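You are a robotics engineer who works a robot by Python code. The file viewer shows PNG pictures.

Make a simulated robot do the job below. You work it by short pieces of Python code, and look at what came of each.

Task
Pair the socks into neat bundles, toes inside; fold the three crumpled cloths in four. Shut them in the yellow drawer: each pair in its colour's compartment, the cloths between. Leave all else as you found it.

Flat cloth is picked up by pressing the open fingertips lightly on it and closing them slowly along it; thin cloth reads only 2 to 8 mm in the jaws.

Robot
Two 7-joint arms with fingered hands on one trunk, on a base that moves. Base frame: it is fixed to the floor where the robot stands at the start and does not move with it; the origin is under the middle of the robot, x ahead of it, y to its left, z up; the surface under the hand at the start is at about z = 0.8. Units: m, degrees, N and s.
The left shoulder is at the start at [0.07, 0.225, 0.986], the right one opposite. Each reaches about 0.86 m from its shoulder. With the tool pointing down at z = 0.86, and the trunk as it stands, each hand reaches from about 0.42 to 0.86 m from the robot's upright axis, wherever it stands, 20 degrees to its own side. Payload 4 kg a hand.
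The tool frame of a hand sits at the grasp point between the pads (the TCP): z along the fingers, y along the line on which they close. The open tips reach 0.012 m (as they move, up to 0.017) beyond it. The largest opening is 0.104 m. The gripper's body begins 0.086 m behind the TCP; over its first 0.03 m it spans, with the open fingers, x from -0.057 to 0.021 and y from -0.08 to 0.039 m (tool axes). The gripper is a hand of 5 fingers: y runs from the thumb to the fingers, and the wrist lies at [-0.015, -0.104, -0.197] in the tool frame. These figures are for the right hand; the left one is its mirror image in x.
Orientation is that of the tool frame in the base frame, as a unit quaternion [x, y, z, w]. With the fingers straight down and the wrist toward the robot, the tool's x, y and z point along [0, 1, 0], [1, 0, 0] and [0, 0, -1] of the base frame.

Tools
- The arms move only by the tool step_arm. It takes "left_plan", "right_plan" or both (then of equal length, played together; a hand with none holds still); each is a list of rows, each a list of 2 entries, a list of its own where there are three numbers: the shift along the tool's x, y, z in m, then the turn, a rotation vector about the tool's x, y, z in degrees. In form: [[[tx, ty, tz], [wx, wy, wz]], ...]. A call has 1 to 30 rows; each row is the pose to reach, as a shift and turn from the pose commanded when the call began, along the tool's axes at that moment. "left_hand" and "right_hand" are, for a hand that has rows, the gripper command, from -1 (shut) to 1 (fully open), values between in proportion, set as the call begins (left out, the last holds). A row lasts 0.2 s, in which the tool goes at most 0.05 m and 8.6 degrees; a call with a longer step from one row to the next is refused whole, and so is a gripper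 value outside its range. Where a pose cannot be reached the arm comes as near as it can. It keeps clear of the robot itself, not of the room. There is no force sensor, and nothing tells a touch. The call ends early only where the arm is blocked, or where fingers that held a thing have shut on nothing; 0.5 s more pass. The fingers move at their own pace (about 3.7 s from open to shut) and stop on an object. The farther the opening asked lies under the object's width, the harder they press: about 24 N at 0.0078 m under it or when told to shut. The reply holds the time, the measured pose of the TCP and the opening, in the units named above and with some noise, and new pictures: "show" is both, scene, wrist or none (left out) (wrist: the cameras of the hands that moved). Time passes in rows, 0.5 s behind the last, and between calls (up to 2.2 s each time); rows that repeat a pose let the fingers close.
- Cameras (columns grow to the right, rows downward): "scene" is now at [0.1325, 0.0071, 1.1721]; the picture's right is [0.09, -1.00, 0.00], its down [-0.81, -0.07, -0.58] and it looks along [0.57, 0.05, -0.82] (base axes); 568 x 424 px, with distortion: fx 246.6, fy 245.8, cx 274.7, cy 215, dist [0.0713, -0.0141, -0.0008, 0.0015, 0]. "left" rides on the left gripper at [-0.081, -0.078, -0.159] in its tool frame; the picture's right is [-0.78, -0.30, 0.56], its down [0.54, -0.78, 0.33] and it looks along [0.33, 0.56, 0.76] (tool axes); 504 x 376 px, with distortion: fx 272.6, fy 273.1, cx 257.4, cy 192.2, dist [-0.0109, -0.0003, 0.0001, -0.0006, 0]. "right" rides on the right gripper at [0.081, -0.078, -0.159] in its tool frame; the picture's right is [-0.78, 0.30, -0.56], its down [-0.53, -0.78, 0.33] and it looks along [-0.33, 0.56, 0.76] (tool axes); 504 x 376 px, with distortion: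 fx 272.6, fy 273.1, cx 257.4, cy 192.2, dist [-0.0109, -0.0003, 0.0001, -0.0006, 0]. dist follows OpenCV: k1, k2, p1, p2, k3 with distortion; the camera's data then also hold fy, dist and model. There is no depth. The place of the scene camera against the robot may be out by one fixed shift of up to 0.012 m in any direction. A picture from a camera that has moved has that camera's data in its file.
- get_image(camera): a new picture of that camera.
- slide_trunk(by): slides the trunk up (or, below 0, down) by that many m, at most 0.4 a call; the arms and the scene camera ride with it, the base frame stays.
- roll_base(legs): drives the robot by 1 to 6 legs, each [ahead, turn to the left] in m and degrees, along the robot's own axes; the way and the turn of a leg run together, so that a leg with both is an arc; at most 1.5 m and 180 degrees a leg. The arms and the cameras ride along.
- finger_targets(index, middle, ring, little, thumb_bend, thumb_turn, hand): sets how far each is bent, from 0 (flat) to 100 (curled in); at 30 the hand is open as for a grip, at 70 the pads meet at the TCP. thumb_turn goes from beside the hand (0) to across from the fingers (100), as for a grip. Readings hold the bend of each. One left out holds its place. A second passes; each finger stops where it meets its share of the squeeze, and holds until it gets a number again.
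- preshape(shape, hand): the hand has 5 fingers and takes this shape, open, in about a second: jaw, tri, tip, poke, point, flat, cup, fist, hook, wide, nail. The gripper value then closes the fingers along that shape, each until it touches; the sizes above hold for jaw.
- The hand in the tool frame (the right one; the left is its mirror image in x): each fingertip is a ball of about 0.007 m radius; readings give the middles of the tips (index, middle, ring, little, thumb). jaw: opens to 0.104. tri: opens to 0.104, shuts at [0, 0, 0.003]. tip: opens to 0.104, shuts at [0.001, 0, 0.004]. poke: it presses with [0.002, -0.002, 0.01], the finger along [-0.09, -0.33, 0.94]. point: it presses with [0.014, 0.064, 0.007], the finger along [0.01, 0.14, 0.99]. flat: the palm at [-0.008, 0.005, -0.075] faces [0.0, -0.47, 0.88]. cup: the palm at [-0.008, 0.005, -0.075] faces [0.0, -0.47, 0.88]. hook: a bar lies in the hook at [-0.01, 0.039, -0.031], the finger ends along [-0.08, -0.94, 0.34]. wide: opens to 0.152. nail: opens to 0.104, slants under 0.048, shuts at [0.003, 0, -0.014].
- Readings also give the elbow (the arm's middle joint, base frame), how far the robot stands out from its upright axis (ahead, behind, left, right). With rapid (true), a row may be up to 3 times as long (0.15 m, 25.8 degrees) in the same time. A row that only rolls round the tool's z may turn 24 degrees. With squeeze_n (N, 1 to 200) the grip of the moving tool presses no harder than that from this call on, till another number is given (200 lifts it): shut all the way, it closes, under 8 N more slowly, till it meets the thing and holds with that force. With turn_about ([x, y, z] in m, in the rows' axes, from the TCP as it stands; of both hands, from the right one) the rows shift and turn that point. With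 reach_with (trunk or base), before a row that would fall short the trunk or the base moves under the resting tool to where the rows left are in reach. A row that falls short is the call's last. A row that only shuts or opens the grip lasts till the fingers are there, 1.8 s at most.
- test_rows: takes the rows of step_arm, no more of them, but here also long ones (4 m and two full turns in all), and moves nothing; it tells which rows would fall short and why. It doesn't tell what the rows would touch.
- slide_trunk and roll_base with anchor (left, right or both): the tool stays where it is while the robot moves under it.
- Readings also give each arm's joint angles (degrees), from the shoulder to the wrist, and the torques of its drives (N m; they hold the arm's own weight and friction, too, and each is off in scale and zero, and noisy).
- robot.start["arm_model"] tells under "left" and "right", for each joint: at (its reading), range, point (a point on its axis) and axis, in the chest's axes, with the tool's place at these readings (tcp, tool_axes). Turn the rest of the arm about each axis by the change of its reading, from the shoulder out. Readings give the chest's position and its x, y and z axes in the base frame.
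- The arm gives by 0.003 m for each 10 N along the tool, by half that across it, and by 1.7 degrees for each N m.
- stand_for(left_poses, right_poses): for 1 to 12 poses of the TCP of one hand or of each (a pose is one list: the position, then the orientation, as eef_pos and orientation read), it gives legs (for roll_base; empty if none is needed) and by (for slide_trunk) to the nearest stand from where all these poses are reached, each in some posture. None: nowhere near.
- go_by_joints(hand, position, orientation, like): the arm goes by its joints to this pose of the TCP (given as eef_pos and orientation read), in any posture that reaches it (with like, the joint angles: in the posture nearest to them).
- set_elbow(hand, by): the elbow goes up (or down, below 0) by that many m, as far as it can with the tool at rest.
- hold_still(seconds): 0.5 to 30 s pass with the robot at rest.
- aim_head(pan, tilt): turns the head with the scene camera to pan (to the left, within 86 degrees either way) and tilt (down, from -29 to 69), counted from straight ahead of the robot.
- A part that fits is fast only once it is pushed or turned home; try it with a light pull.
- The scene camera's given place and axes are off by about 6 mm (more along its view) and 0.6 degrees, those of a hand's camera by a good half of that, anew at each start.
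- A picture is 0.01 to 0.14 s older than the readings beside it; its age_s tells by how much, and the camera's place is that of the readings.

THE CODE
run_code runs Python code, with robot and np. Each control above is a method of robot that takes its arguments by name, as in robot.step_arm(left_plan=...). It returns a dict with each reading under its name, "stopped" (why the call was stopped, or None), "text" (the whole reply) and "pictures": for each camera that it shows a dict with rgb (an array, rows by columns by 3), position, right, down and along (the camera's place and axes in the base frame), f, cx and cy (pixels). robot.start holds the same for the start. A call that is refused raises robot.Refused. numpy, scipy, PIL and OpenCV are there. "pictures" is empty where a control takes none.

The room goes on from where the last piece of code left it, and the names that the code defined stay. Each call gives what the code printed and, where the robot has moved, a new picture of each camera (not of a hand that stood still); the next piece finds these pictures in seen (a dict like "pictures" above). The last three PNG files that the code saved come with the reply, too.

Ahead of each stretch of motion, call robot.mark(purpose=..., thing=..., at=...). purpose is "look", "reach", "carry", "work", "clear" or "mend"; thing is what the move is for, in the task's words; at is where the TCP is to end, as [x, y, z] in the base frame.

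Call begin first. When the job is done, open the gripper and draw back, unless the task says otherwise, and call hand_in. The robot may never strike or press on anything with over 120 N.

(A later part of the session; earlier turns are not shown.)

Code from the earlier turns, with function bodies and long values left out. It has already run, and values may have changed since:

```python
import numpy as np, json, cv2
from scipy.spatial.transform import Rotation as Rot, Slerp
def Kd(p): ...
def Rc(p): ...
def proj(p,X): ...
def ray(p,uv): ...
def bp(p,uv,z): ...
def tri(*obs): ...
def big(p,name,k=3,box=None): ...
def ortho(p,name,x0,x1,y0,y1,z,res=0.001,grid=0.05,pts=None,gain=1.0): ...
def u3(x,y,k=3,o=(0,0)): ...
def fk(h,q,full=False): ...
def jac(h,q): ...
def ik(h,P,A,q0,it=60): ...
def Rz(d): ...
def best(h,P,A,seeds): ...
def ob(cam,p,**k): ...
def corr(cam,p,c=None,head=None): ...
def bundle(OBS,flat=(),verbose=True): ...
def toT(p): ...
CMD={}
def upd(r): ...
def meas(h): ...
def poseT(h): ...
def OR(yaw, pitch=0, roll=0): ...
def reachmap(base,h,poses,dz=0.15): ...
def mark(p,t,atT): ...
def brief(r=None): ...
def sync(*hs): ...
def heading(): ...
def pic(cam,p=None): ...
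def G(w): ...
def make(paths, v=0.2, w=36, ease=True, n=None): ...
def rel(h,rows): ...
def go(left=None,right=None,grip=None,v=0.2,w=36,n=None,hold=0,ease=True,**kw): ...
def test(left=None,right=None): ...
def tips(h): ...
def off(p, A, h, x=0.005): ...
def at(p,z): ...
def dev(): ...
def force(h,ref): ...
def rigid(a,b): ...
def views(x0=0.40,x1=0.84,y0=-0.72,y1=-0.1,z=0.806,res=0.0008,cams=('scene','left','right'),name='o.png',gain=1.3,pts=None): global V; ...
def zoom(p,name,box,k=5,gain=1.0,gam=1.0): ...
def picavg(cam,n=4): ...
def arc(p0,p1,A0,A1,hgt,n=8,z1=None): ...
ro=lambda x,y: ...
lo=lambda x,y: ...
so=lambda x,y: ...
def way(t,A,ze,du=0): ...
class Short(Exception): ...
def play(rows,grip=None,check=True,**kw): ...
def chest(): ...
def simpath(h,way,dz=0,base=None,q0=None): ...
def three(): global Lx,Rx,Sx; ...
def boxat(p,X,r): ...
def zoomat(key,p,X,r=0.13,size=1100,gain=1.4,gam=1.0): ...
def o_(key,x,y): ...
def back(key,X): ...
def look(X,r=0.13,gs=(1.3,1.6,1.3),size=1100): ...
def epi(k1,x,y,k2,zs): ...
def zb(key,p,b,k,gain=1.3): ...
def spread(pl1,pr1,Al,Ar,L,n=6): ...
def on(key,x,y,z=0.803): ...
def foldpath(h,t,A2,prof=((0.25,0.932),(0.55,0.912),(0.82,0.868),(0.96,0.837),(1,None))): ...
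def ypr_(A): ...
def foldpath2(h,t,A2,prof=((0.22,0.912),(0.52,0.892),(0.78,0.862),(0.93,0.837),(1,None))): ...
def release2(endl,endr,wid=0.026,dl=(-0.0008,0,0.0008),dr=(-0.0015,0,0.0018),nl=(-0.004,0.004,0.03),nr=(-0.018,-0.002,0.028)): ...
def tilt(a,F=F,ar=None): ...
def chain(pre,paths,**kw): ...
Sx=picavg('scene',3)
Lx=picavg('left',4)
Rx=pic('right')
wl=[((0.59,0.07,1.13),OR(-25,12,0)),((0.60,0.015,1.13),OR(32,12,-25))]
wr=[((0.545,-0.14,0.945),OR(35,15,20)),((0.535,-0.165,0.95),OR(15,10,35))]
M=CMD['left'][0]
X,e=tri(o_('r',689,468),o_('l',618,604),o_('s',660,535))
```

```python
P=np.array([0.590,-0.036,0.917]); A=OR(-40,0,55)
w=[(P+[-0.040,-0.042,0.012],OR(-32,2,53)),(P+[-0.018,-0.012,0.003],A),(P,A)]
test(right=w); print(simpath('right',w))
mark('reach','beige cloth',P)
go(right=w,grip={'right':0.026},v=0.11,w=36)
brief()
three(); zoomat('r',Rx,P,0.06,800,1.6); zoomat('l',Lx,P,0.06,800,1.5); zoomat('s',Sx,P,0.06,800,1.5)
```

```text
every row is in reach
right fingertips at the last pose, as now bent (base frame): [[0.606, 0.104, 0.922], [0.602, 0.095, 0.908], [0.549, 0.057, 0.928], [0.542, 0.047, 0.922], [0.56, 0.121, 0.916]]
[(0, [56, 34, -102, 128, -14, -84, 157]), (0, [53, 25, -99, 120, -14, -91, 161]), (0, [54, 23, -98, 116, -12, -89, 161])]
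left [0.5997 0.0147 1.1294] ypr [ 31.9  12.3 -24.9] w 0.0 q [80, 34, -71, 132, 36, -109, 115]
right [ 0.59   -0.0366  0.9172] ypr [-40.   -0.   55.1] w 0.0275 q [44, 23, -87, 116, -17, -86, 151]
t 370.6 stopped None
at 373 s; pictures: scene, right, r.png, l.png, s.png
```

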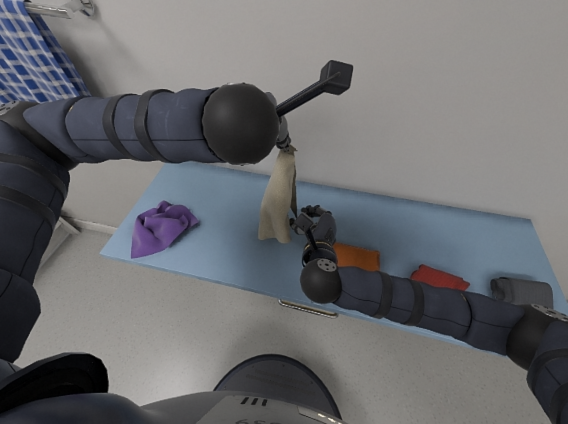

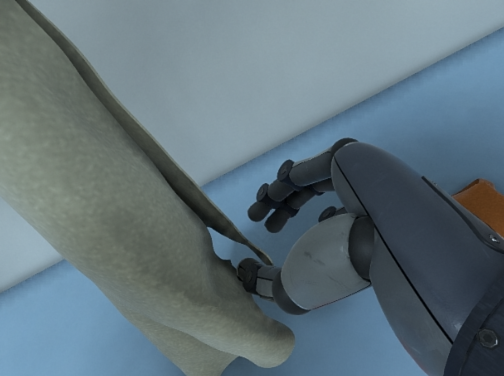

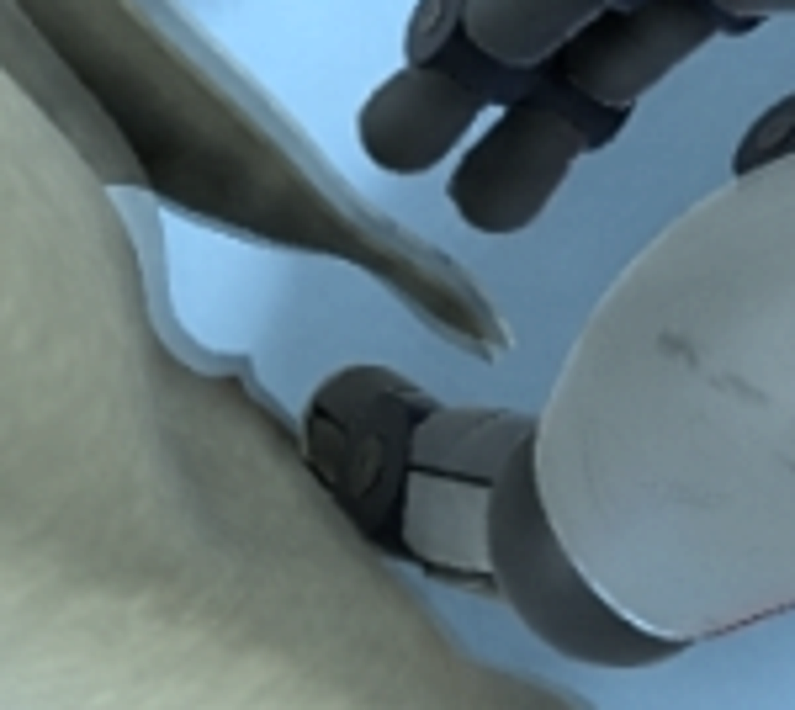

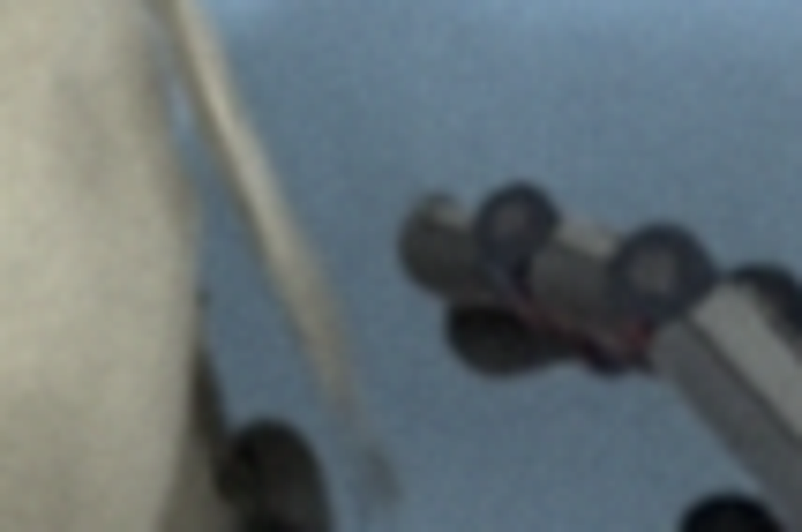

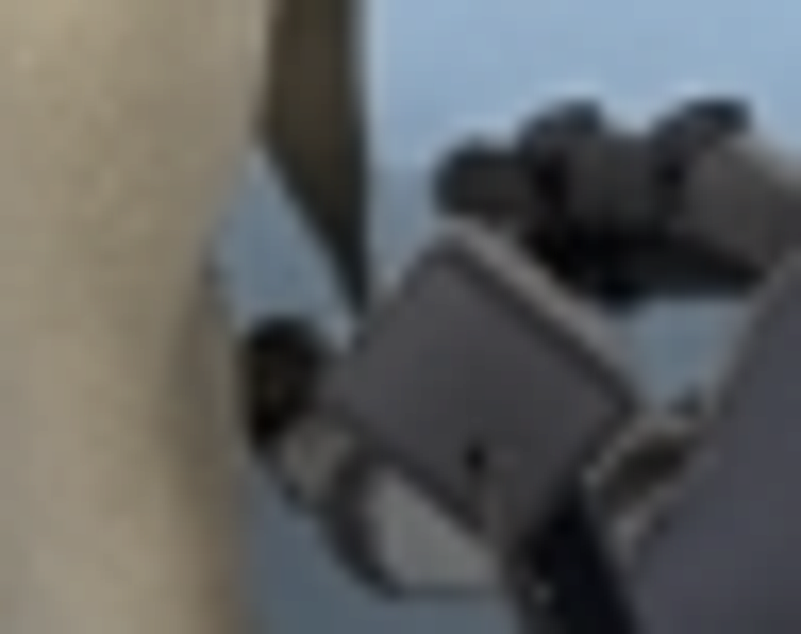

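```python
P,A=CMD['right']
play({'right':[(P+np.array([0.0006,0.0006,0])*min(k,5),A) for k in range(1,7)]},{'right':0},squeeze_n=8)
three(); zoomat('r',Rx,P,0.06,800,1.6); zoomat('l',Lx,P,0.06,800,1.5)
print(np.linalg.norm(tips('left')[[0,1,4]].mean(0)-tips('right')[[0,1,4]].mean(0)))
```

```text
0.21470672834050603
at 376 s; pictures: scene, right, r.png, l.png
```

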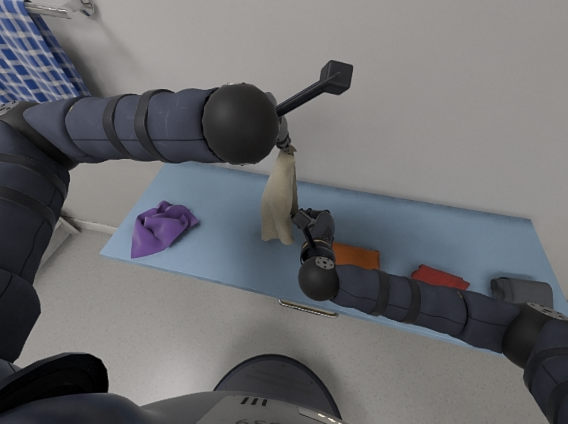

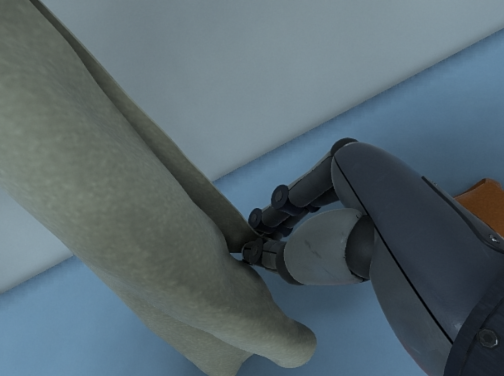

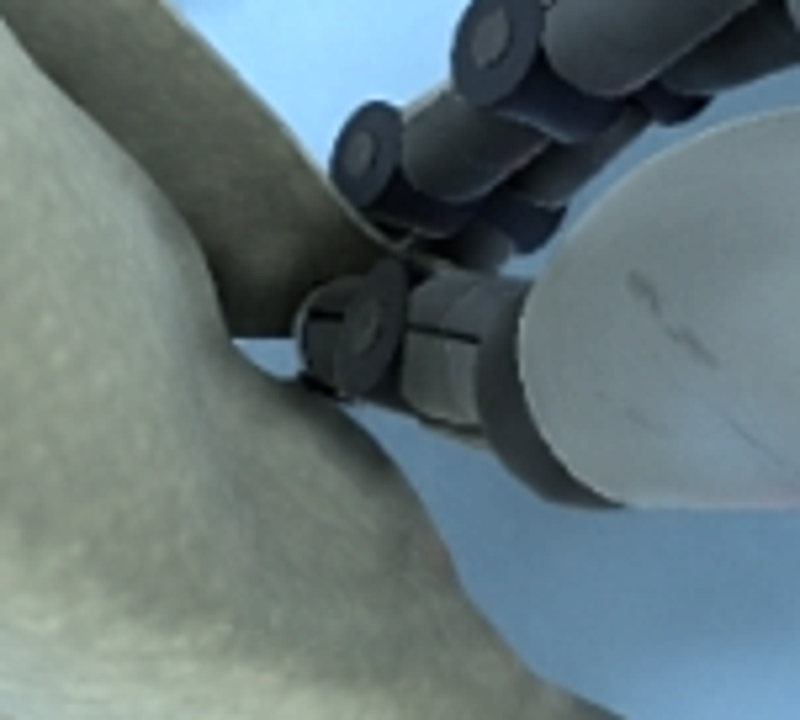

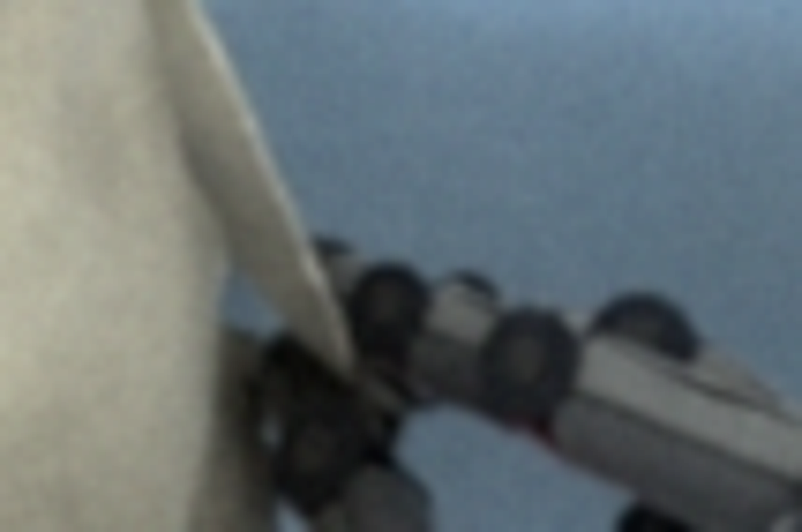

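```python
Al=OR(-88,0,20); Ar=OR(22,8,8)
wl,wr=spread((0.548,0.137,1.085),(0.548,-0.079,1.085),Al,Ar,0.21)
test(left=wl,right=wr); print(simpath('left',wl)[-1],simpath('right',wr)[-1])
mark('work','beige cloth',wr[-1][0])
go(left=wl,right=wr,v=0.17,w=38)
brief()
for i in range(4): pic('scene')
look(np.array([0.55,0.03,0.98]),0.18)
```

```text
every row is in reach
left fingertips at the last pose, as now bent (base frame): [[0.494, 0.262, 1.078], [0.507, 0.267, 1.083], [0.499, 0.271, 1.155], [0.508, 0.274, 1.163], [0.497, 0.274, 1.081]]
right fingertips at the last pose, as now bent (base frame): [[0.547, 0.064, 1.083], [0.558, 0.052, 1.079], [0.56, 0.02, 1.145], [0.566, 0.009, 1.148], [0.544, 0.052, 1.08]]
(0, [86, 72, -78, 123, 105, -58, -48]) (0, [92, 37, -86, 131, 52, -74, 81])
left [0.5477 0.1354 1.0849] ypr [-88.3   0.4  19.8] w 0.0 q [84, 72, -75, 122, 105, -59, -48]
right [ 0.547  -0.0781  1.0855] ypr [22.1  7.9  8.1] w 0.0 q [92, 36, -86, 131, 52, -74, 81]
t 379.5 stopped None
at 382 s; pictures: scene, right, left, r.png, l.png, s.png
```

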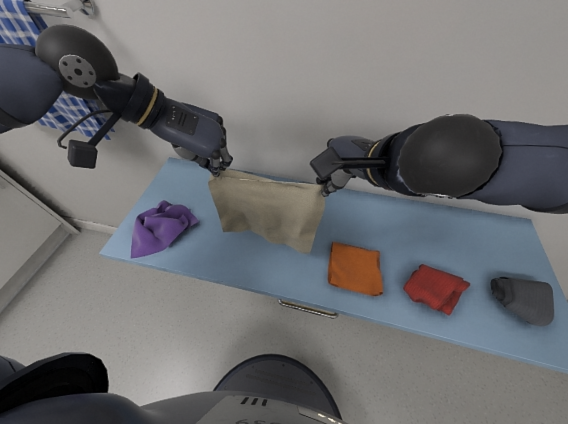

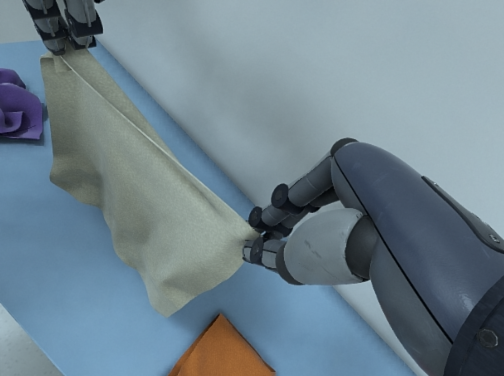

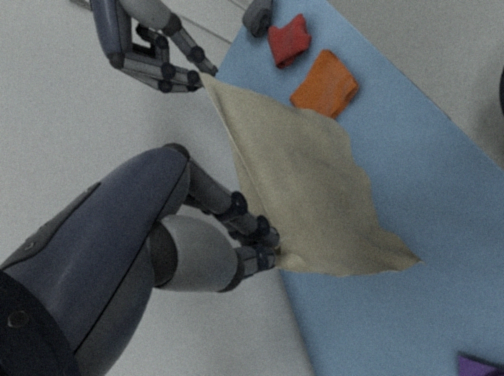

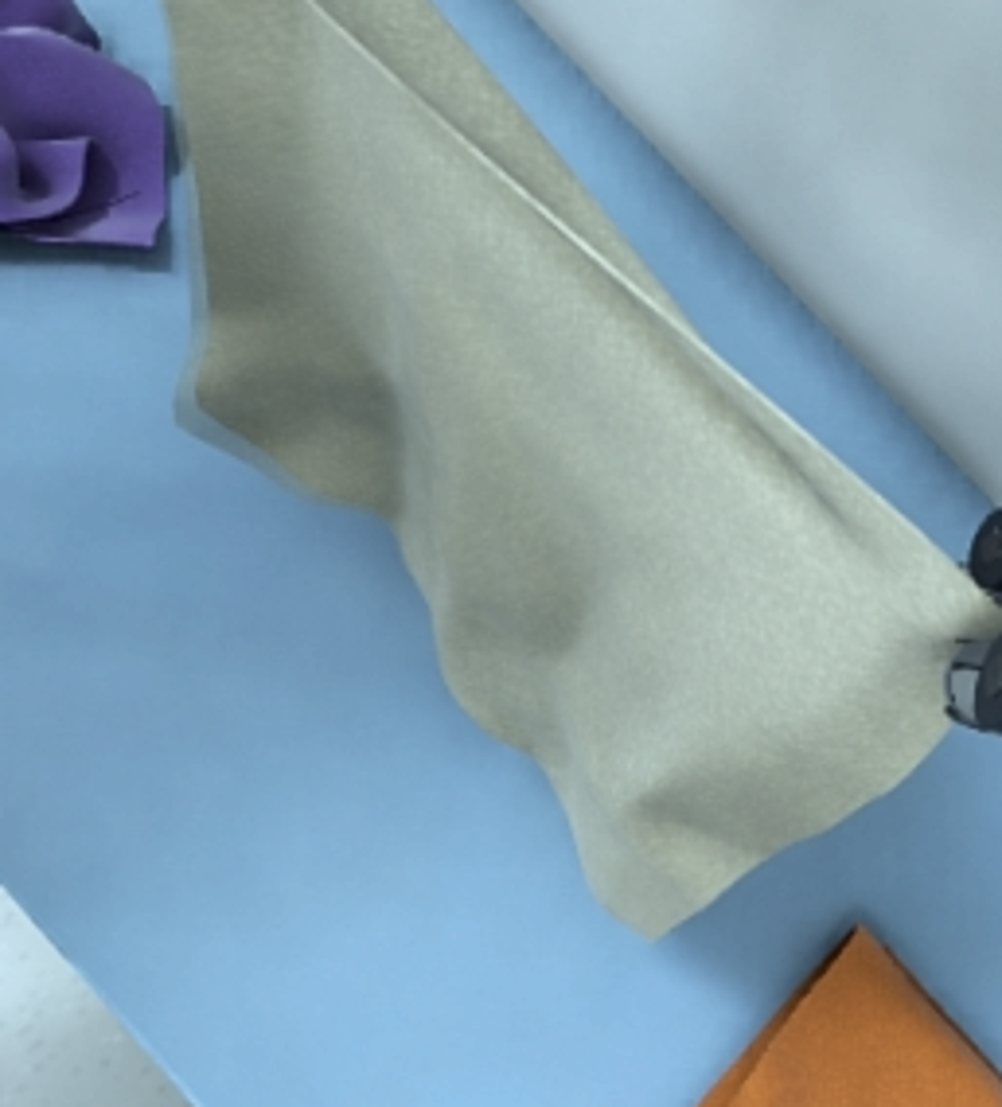

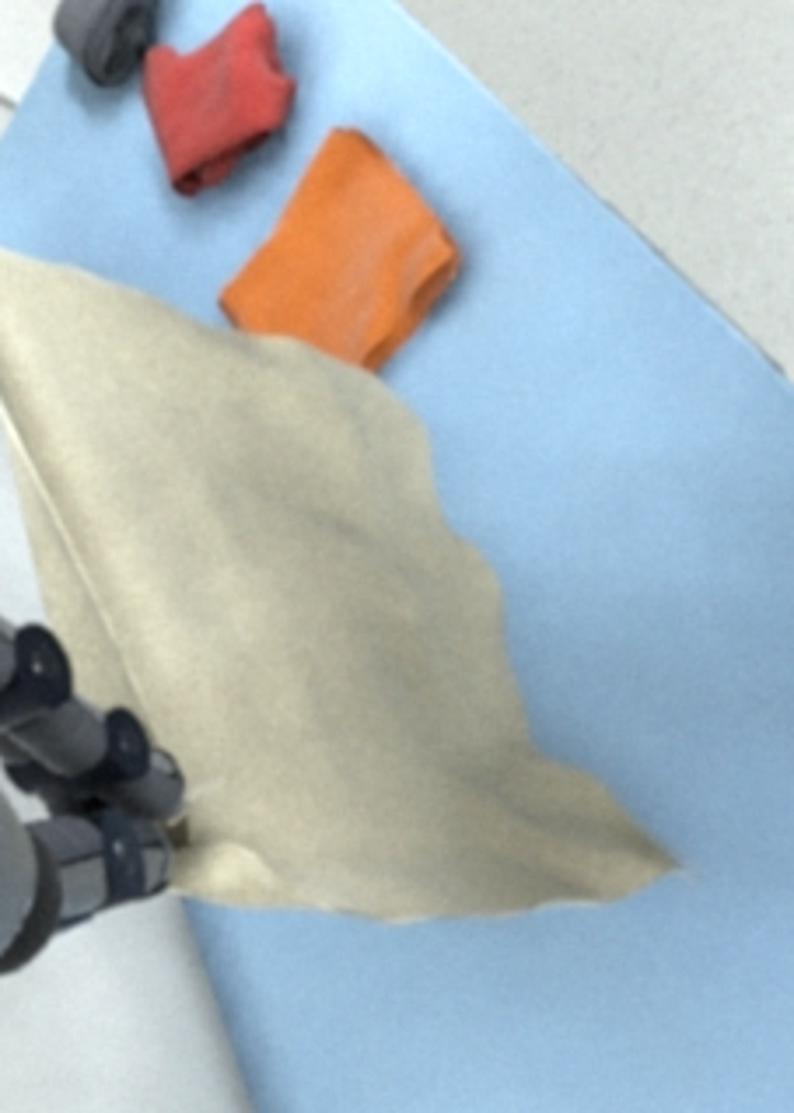

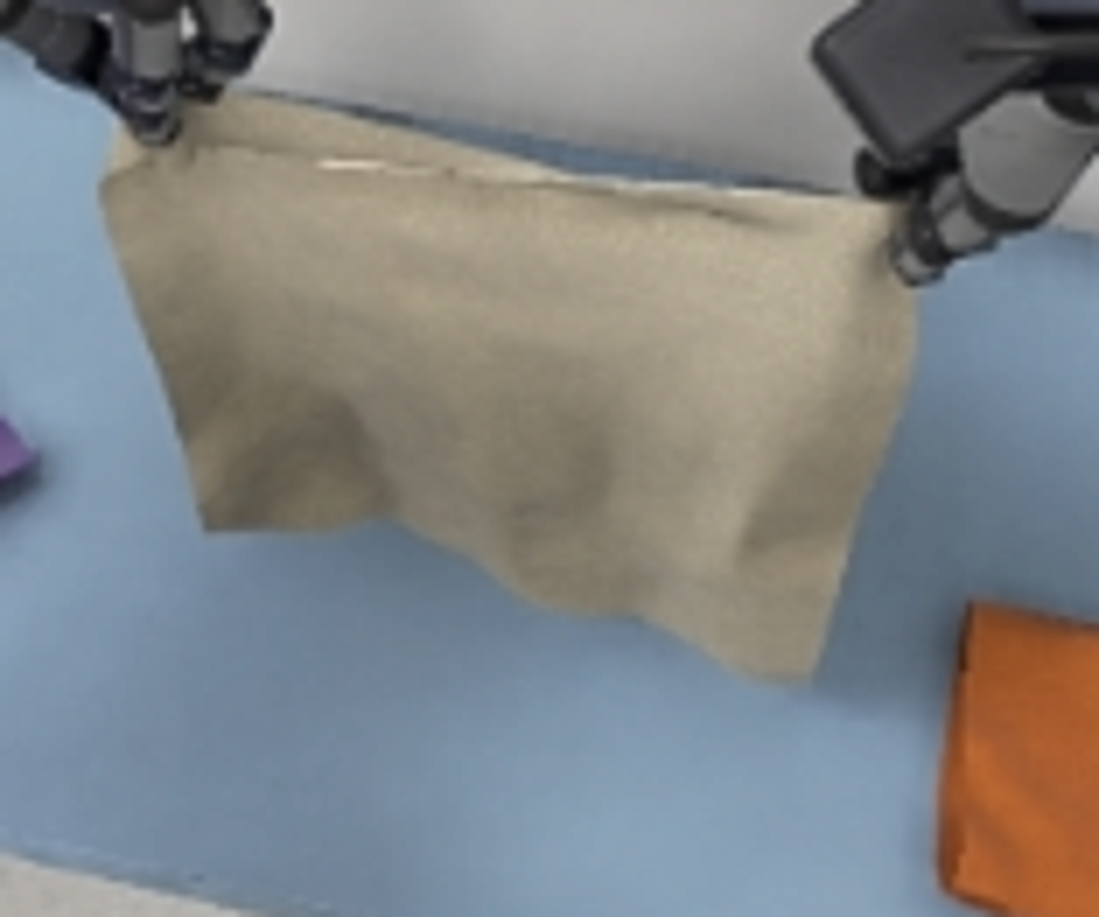

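```python
path=[(0.528,1.052),(0.578,1.02),(0.635,0.968),(0.675,0.926)]
Al=OR(-90,0,16); Ar=OR(22,3,6)
wl=[((u,0.139,z),Al) for u,z in path]; wr=[((u,-0.079,z),Ar) for u,z in path]
mark('work','beige cloth',wr[-1][0])
go(left=wl,right=wr,v=0.09)
brief()
look(np.array([0.60,0.03,0.84]),0.19)
```

```text
left [0.6745 0.1381 0.9254] ypr [-90.1   0.2  15.8] w 0.0 q [70, 51, -82, 86, 108, -52, -74]
right [ 0.6754 -0.0776  0.9276] ypr [22.2  3.   6. ] w 0.0 q [78, 29, -96, 98, 45, -53, 65]
t 384.8 stopped None
at 385 s; pictures: scene, right, left, r.png, l.png, s.png
```

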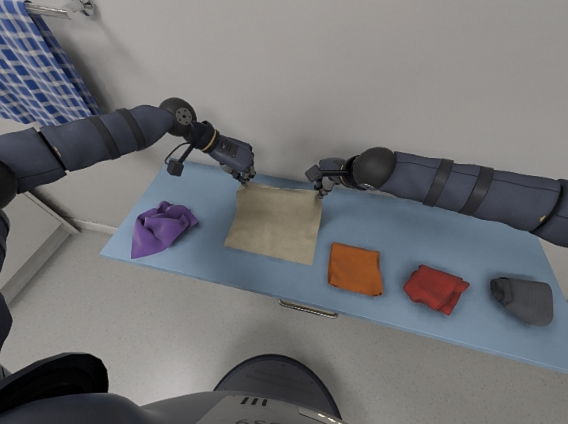

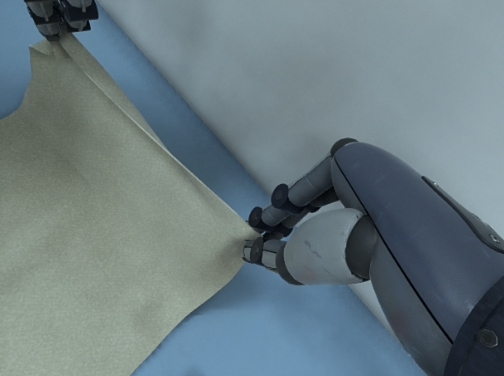

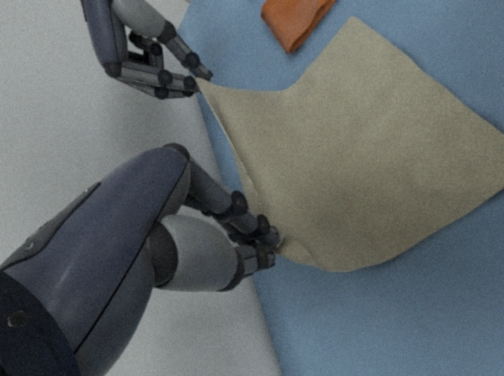

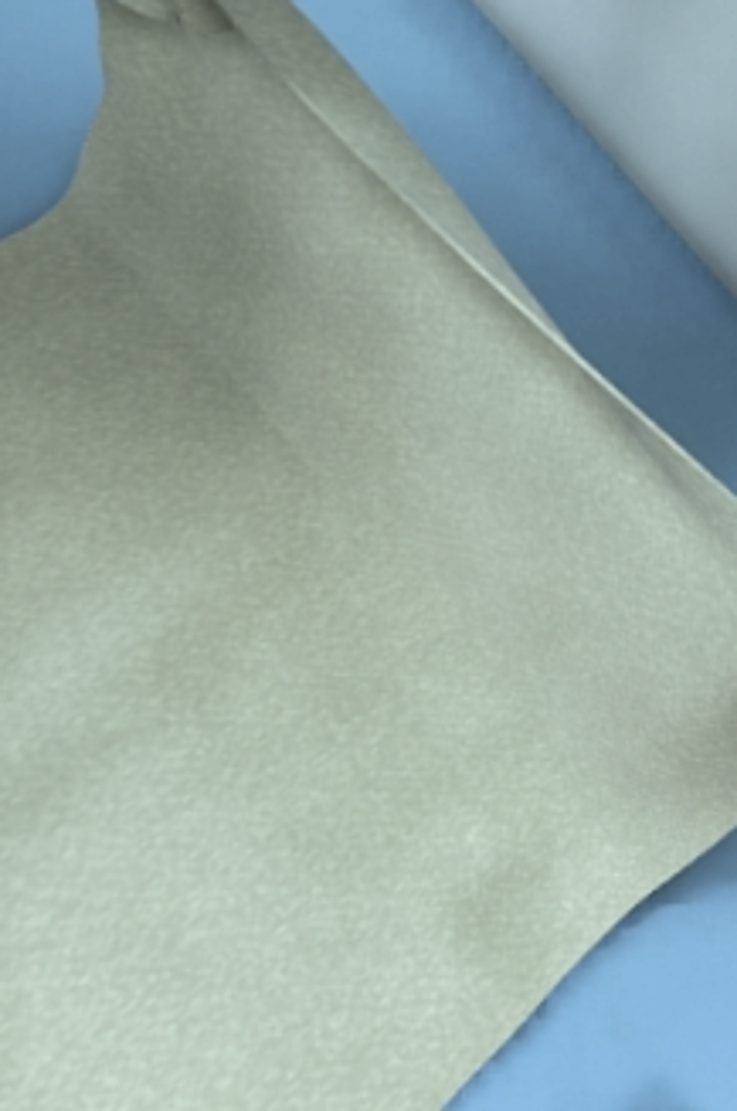

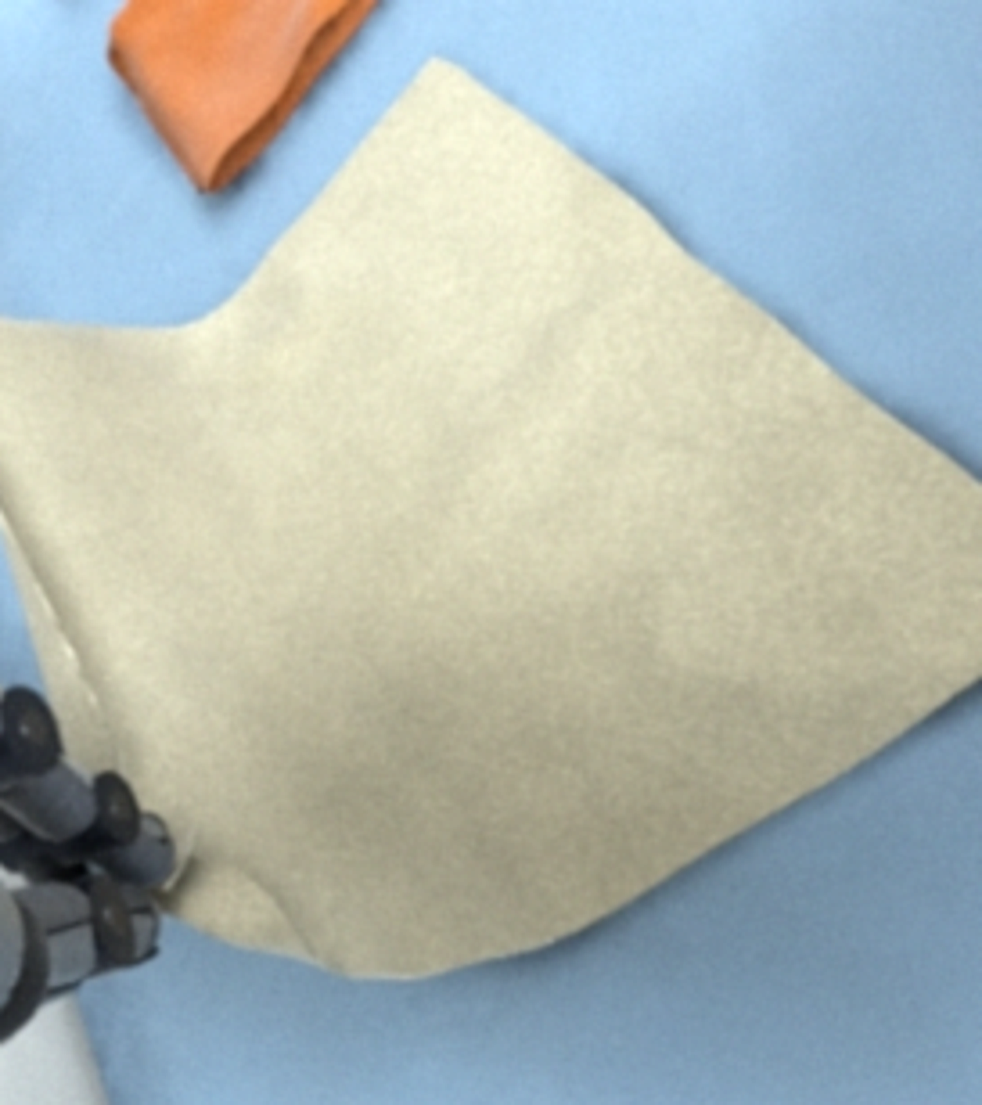

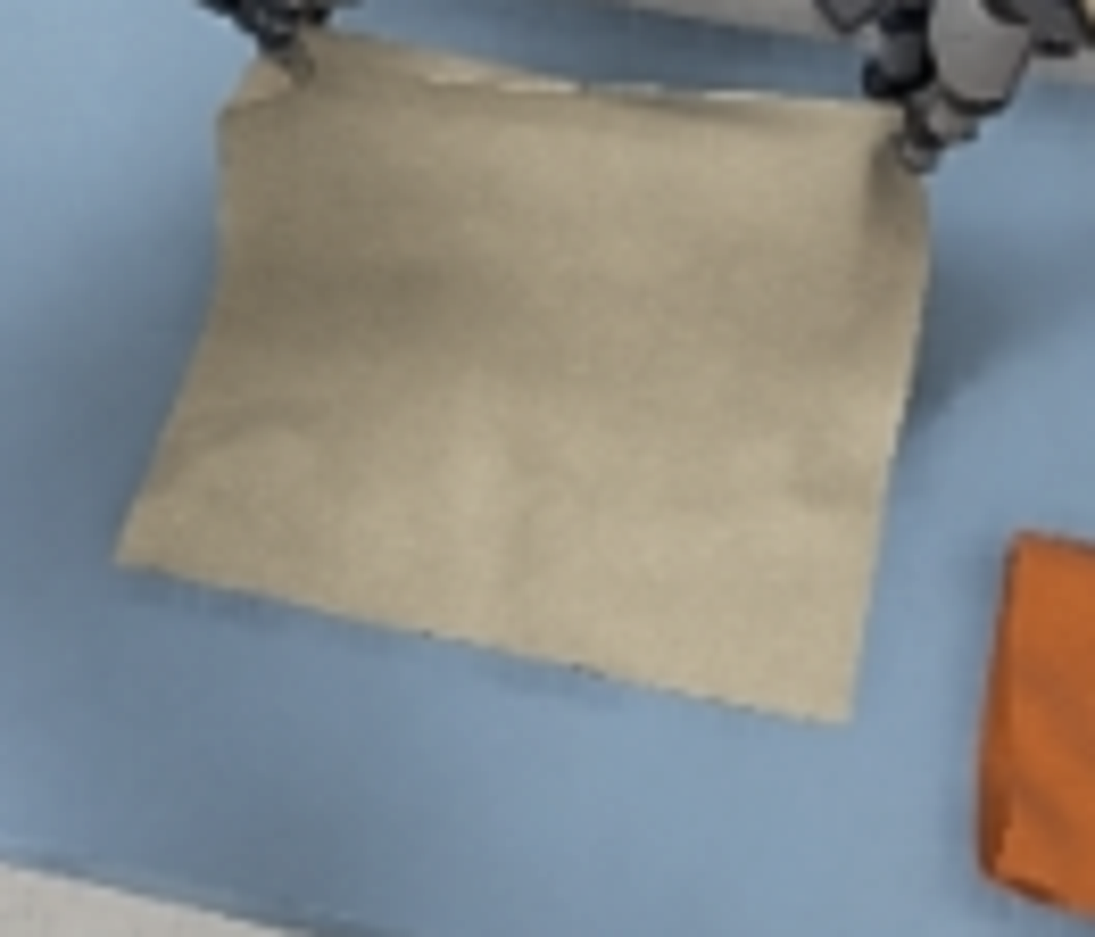

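```python
LL=on('s',115,565); LR=(on('s',850,722)+on('l',436,58))/2; print(LL,LR,on('s',850,722),on('s',480,645))
def fold1(tl,tr,Al1,Ar1,prof=((0.105,0.907),(0.065,0.887),(0.03,0.858),(0.01,0.836),(0,None))):
    ks=[0.2,0.5,0.78,0.94,1]; W={}
    for h,t,A1 in(('left',np.array(tl),Al1),('right',np.array(tr),Ar1)):
        p0,A0=CMD[h]; sl=Slerp([0,1],Rot.from_matrix([A0,A1]))
        W[h]=[((t[0]+du,p0[1]+(t[1]-p0[1])*k,t[2] if z is None else z),sl(k).as_matrix()) for (du,z),k in zip(prof,ks)]
    return W
tl=np.array([LL[0]+0.019,LL[1]-0.021,0.819]); tr=np.array([LR[0]+0.023,LR[1]+0.013,0.8225]); print(tl,tr)
W=fold1(tl,tr,OR(-90,0,6),OR(14,38,0))
test(**W)
```

```text
[0.5244632  0.16008863 0.803     ] [ 0.52712581 -0.09167708  0.803     ] [ 0.52676872 -0.09224194  0.803     ] [0.5246555  0.03153819 0.803     ]
[0.5434632  0.13908863 0.819     ] [ 0.55012581 -0.07867708  0.8225    ]
every row is in reach
left fingertips at the last pose, as now bent (base frame): [[0.486, 0.261, 0.814], [0.502, 0.268, 0.816], [0.51, 0.276, 0.886], [0.521, 0.279, 0.892], [0.493, 0.273, 0.815]]
right fingertips at the last pose, as now bent (base frame): [[0.554, 0.067, 0.821], [0.562, 0.052, 0.82], [0.526, 0.014, 0.872], [0.528, 0.001, 0.874], [0.55, 0.056, 0.815]]
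at 385 s; pictures: scene
```

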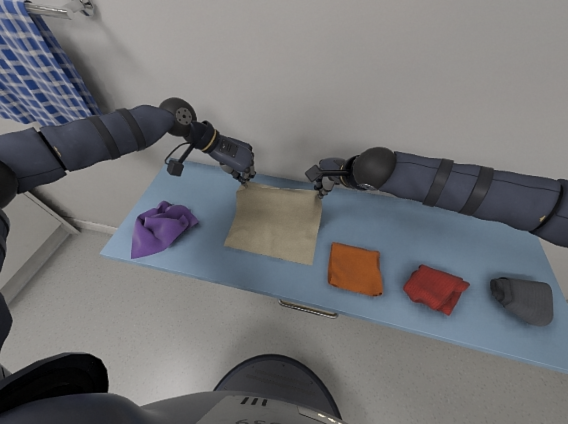

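```python
mark('work','beige cloth',tr)
go(**W,v=0.09,w=24)
brief(); dev()
look(np.array([0.59,0.035,0.81]),0.17)
```

```text
left [0.5437 0.1383 0.8193] ypr [-90.2   0.3   6.2] w 0.0 q [58, 59, -88, 99, 104, -43, -70]
right [ 0.5495 -0.0784  0.8223] ypr [13.9 37.8  0.3] w 0.0 q [44, 28, -107, 109, -40, -80, 105]
t 387.8 stopped None
left dev mm [ 0.2 -0.8  0.3] deg [-0.29 -0.2  -0.2 ] w 0.0 tau [8.25, 4.62, 6.05, 1.58, -0.09, -0.11, 0.21] bend [68.0, 72.0, 100.0, 100.0, 70.0, 100.0]
right dev mm [-0.6  0.2 -0.2] deg [0.19 0.23 0.11] w 0.0 tau [9.67, 1.31, 3.96, 2.97, -1.0, -0.71, -0.01] bend [69.0, 71.0, 100.0, 100.0, 70.0, 100.0]
at 388 s; pictures: scene, right, left, r.png, l.png, s.png
```

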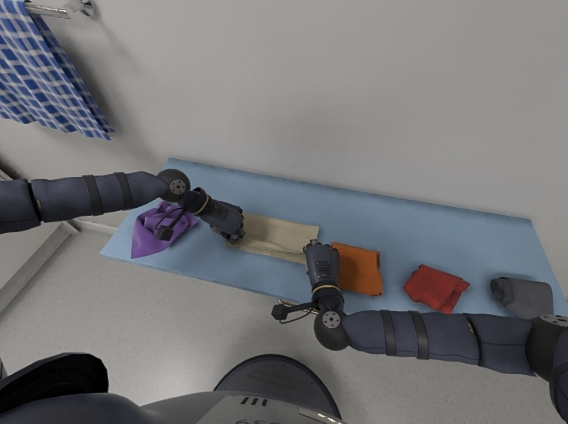

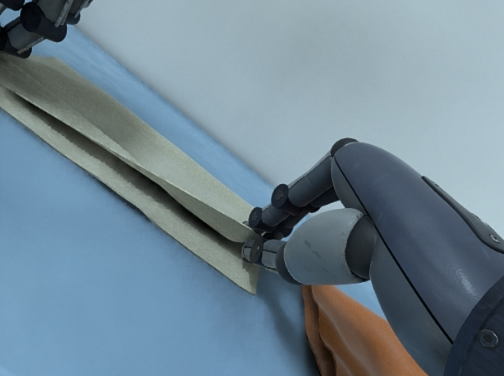

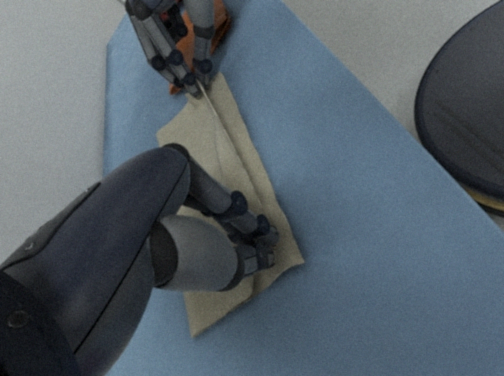

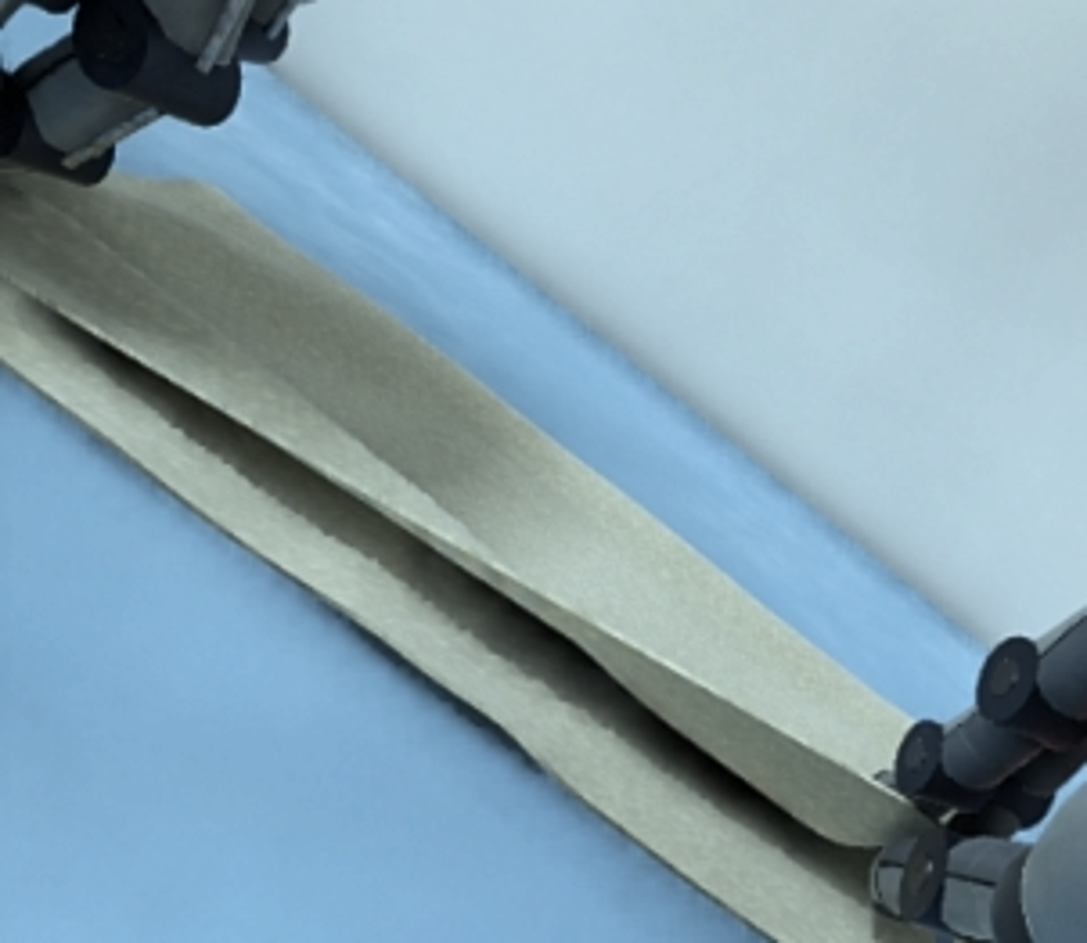

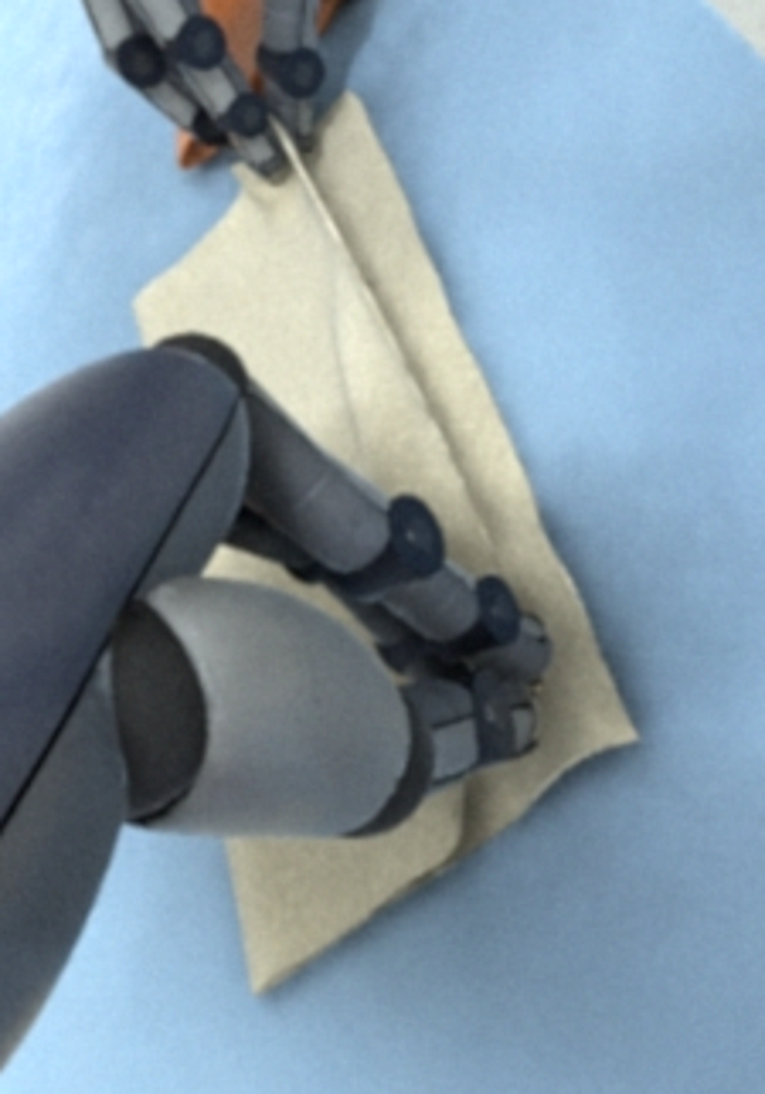

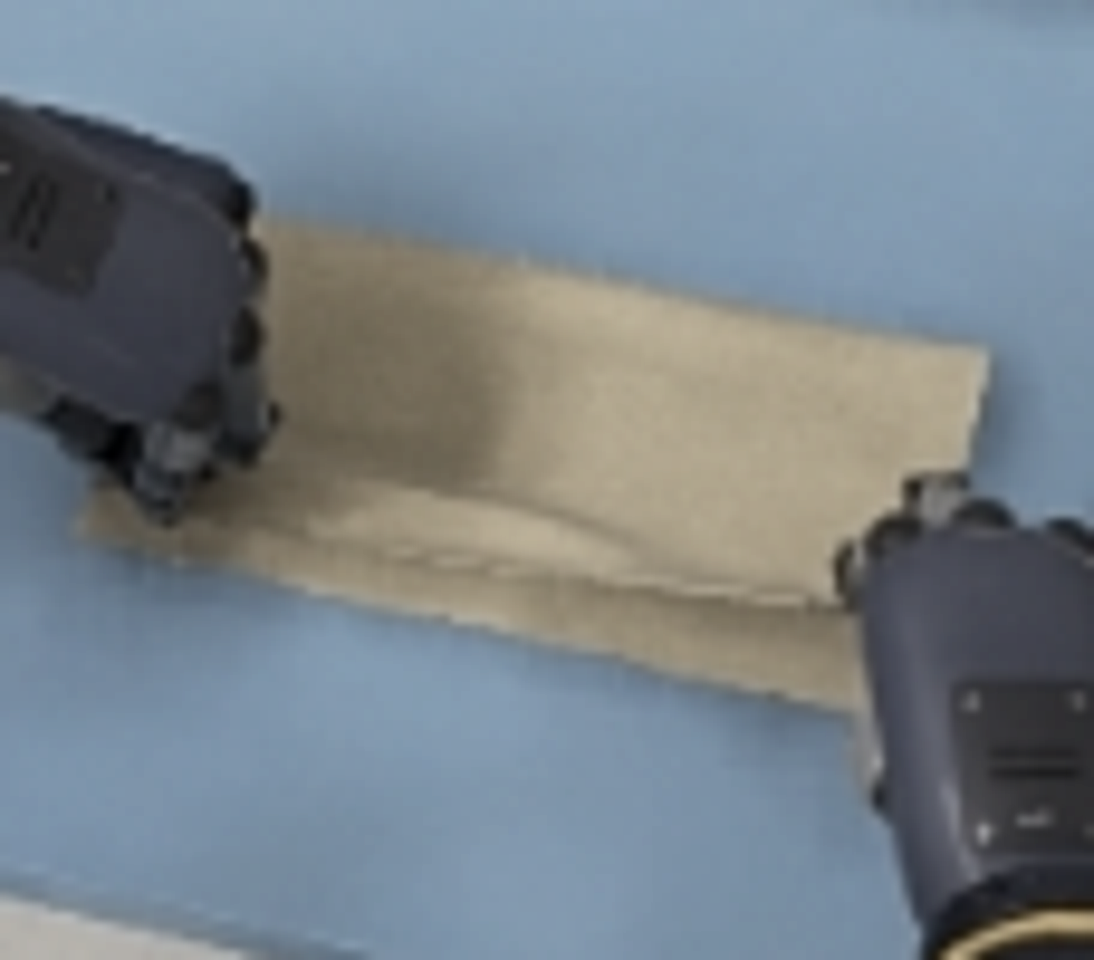

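```python
print('fold',on('l',260,995,0.805),tri(o_('s',990,350),o_('l',134,300)),on('s',990,350,0.808),on('s',600,275,0.808),on('s',280,215,0.808))
print('lower',on('l',638,740),on('s',78,538),on('s',480,632),on('l',352,92))
epi('s',500,565,'rl',[0.814,0.818,0.822,0.826])
```

```text
fold [0.6467223  0.16783064 0.805     ] (array([ 0.6481, -0.0926,  0.8127]), [0.0005, 0.0005]) [ 0.6506596  -0.09303135  0.808     ] [0.64948051 0.03039853 0.808     ] [0.64787292 0.1357559  0.808     ]
lower [0.52511013 0.16065225 0.803     ] [0.52438966 0.15927571 0.803     ] [0.52275936 0.03636681 0.803     ] [ 0.52803562 -0.08947048  0.803     ]
[0.54  0.035 0.814] [('r', [390.0, 521.0]), ('l', [395.0, 337.0])]
[0.538 0.034 0.818] [('r', [396.0, 507.0]), ('l', [389.0, 325.0])]
[0.536 0.033 0.822] [('r', [403.0, 492.0]), ('l', [382.0, 312.0])]
[0.534 0.033 0.826] [('r', [410.0, 477.0]), ('l', [376.0, 299.0])]
at 388 s; pictures: none, as the robot has not moved
```

```python
mark('clear','beige cloth',(0.575,-0.10,0.905))
release2(((0.535,0.18,0.91),OR(-84,4,4)),((0.575,-0.10,0.905),OR(58,14,0)),wid=0.03,dl=(-0.001,0.0005,0.0008),dr=(-0.0018,0,0.0018),nl=(-0.006,0.004,0.03),nr=(-0.02,-0.002,0.028))
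brief()
look(np.array([0.59,0.035,0.81]),0.17)
views(0.48,0.70,-0.13,0.20,0.805,0.0006)
```

```text
left [0.5346 0.1795 0.9099] ypr [-84.    4.2   3.9] w 0.0294 q [64, 71, -83, 107, 114, -49, -68]
right [ 0.5758 -0.1001  0.9053] ypr [58.  13.9 -0.1] w 0.0304 q [92, 39, -124, 115, 18, -20, 71]
t 391.0 stopped None
at 391 s; pictures: scene, right, left, l.png, s.png, o.png
```

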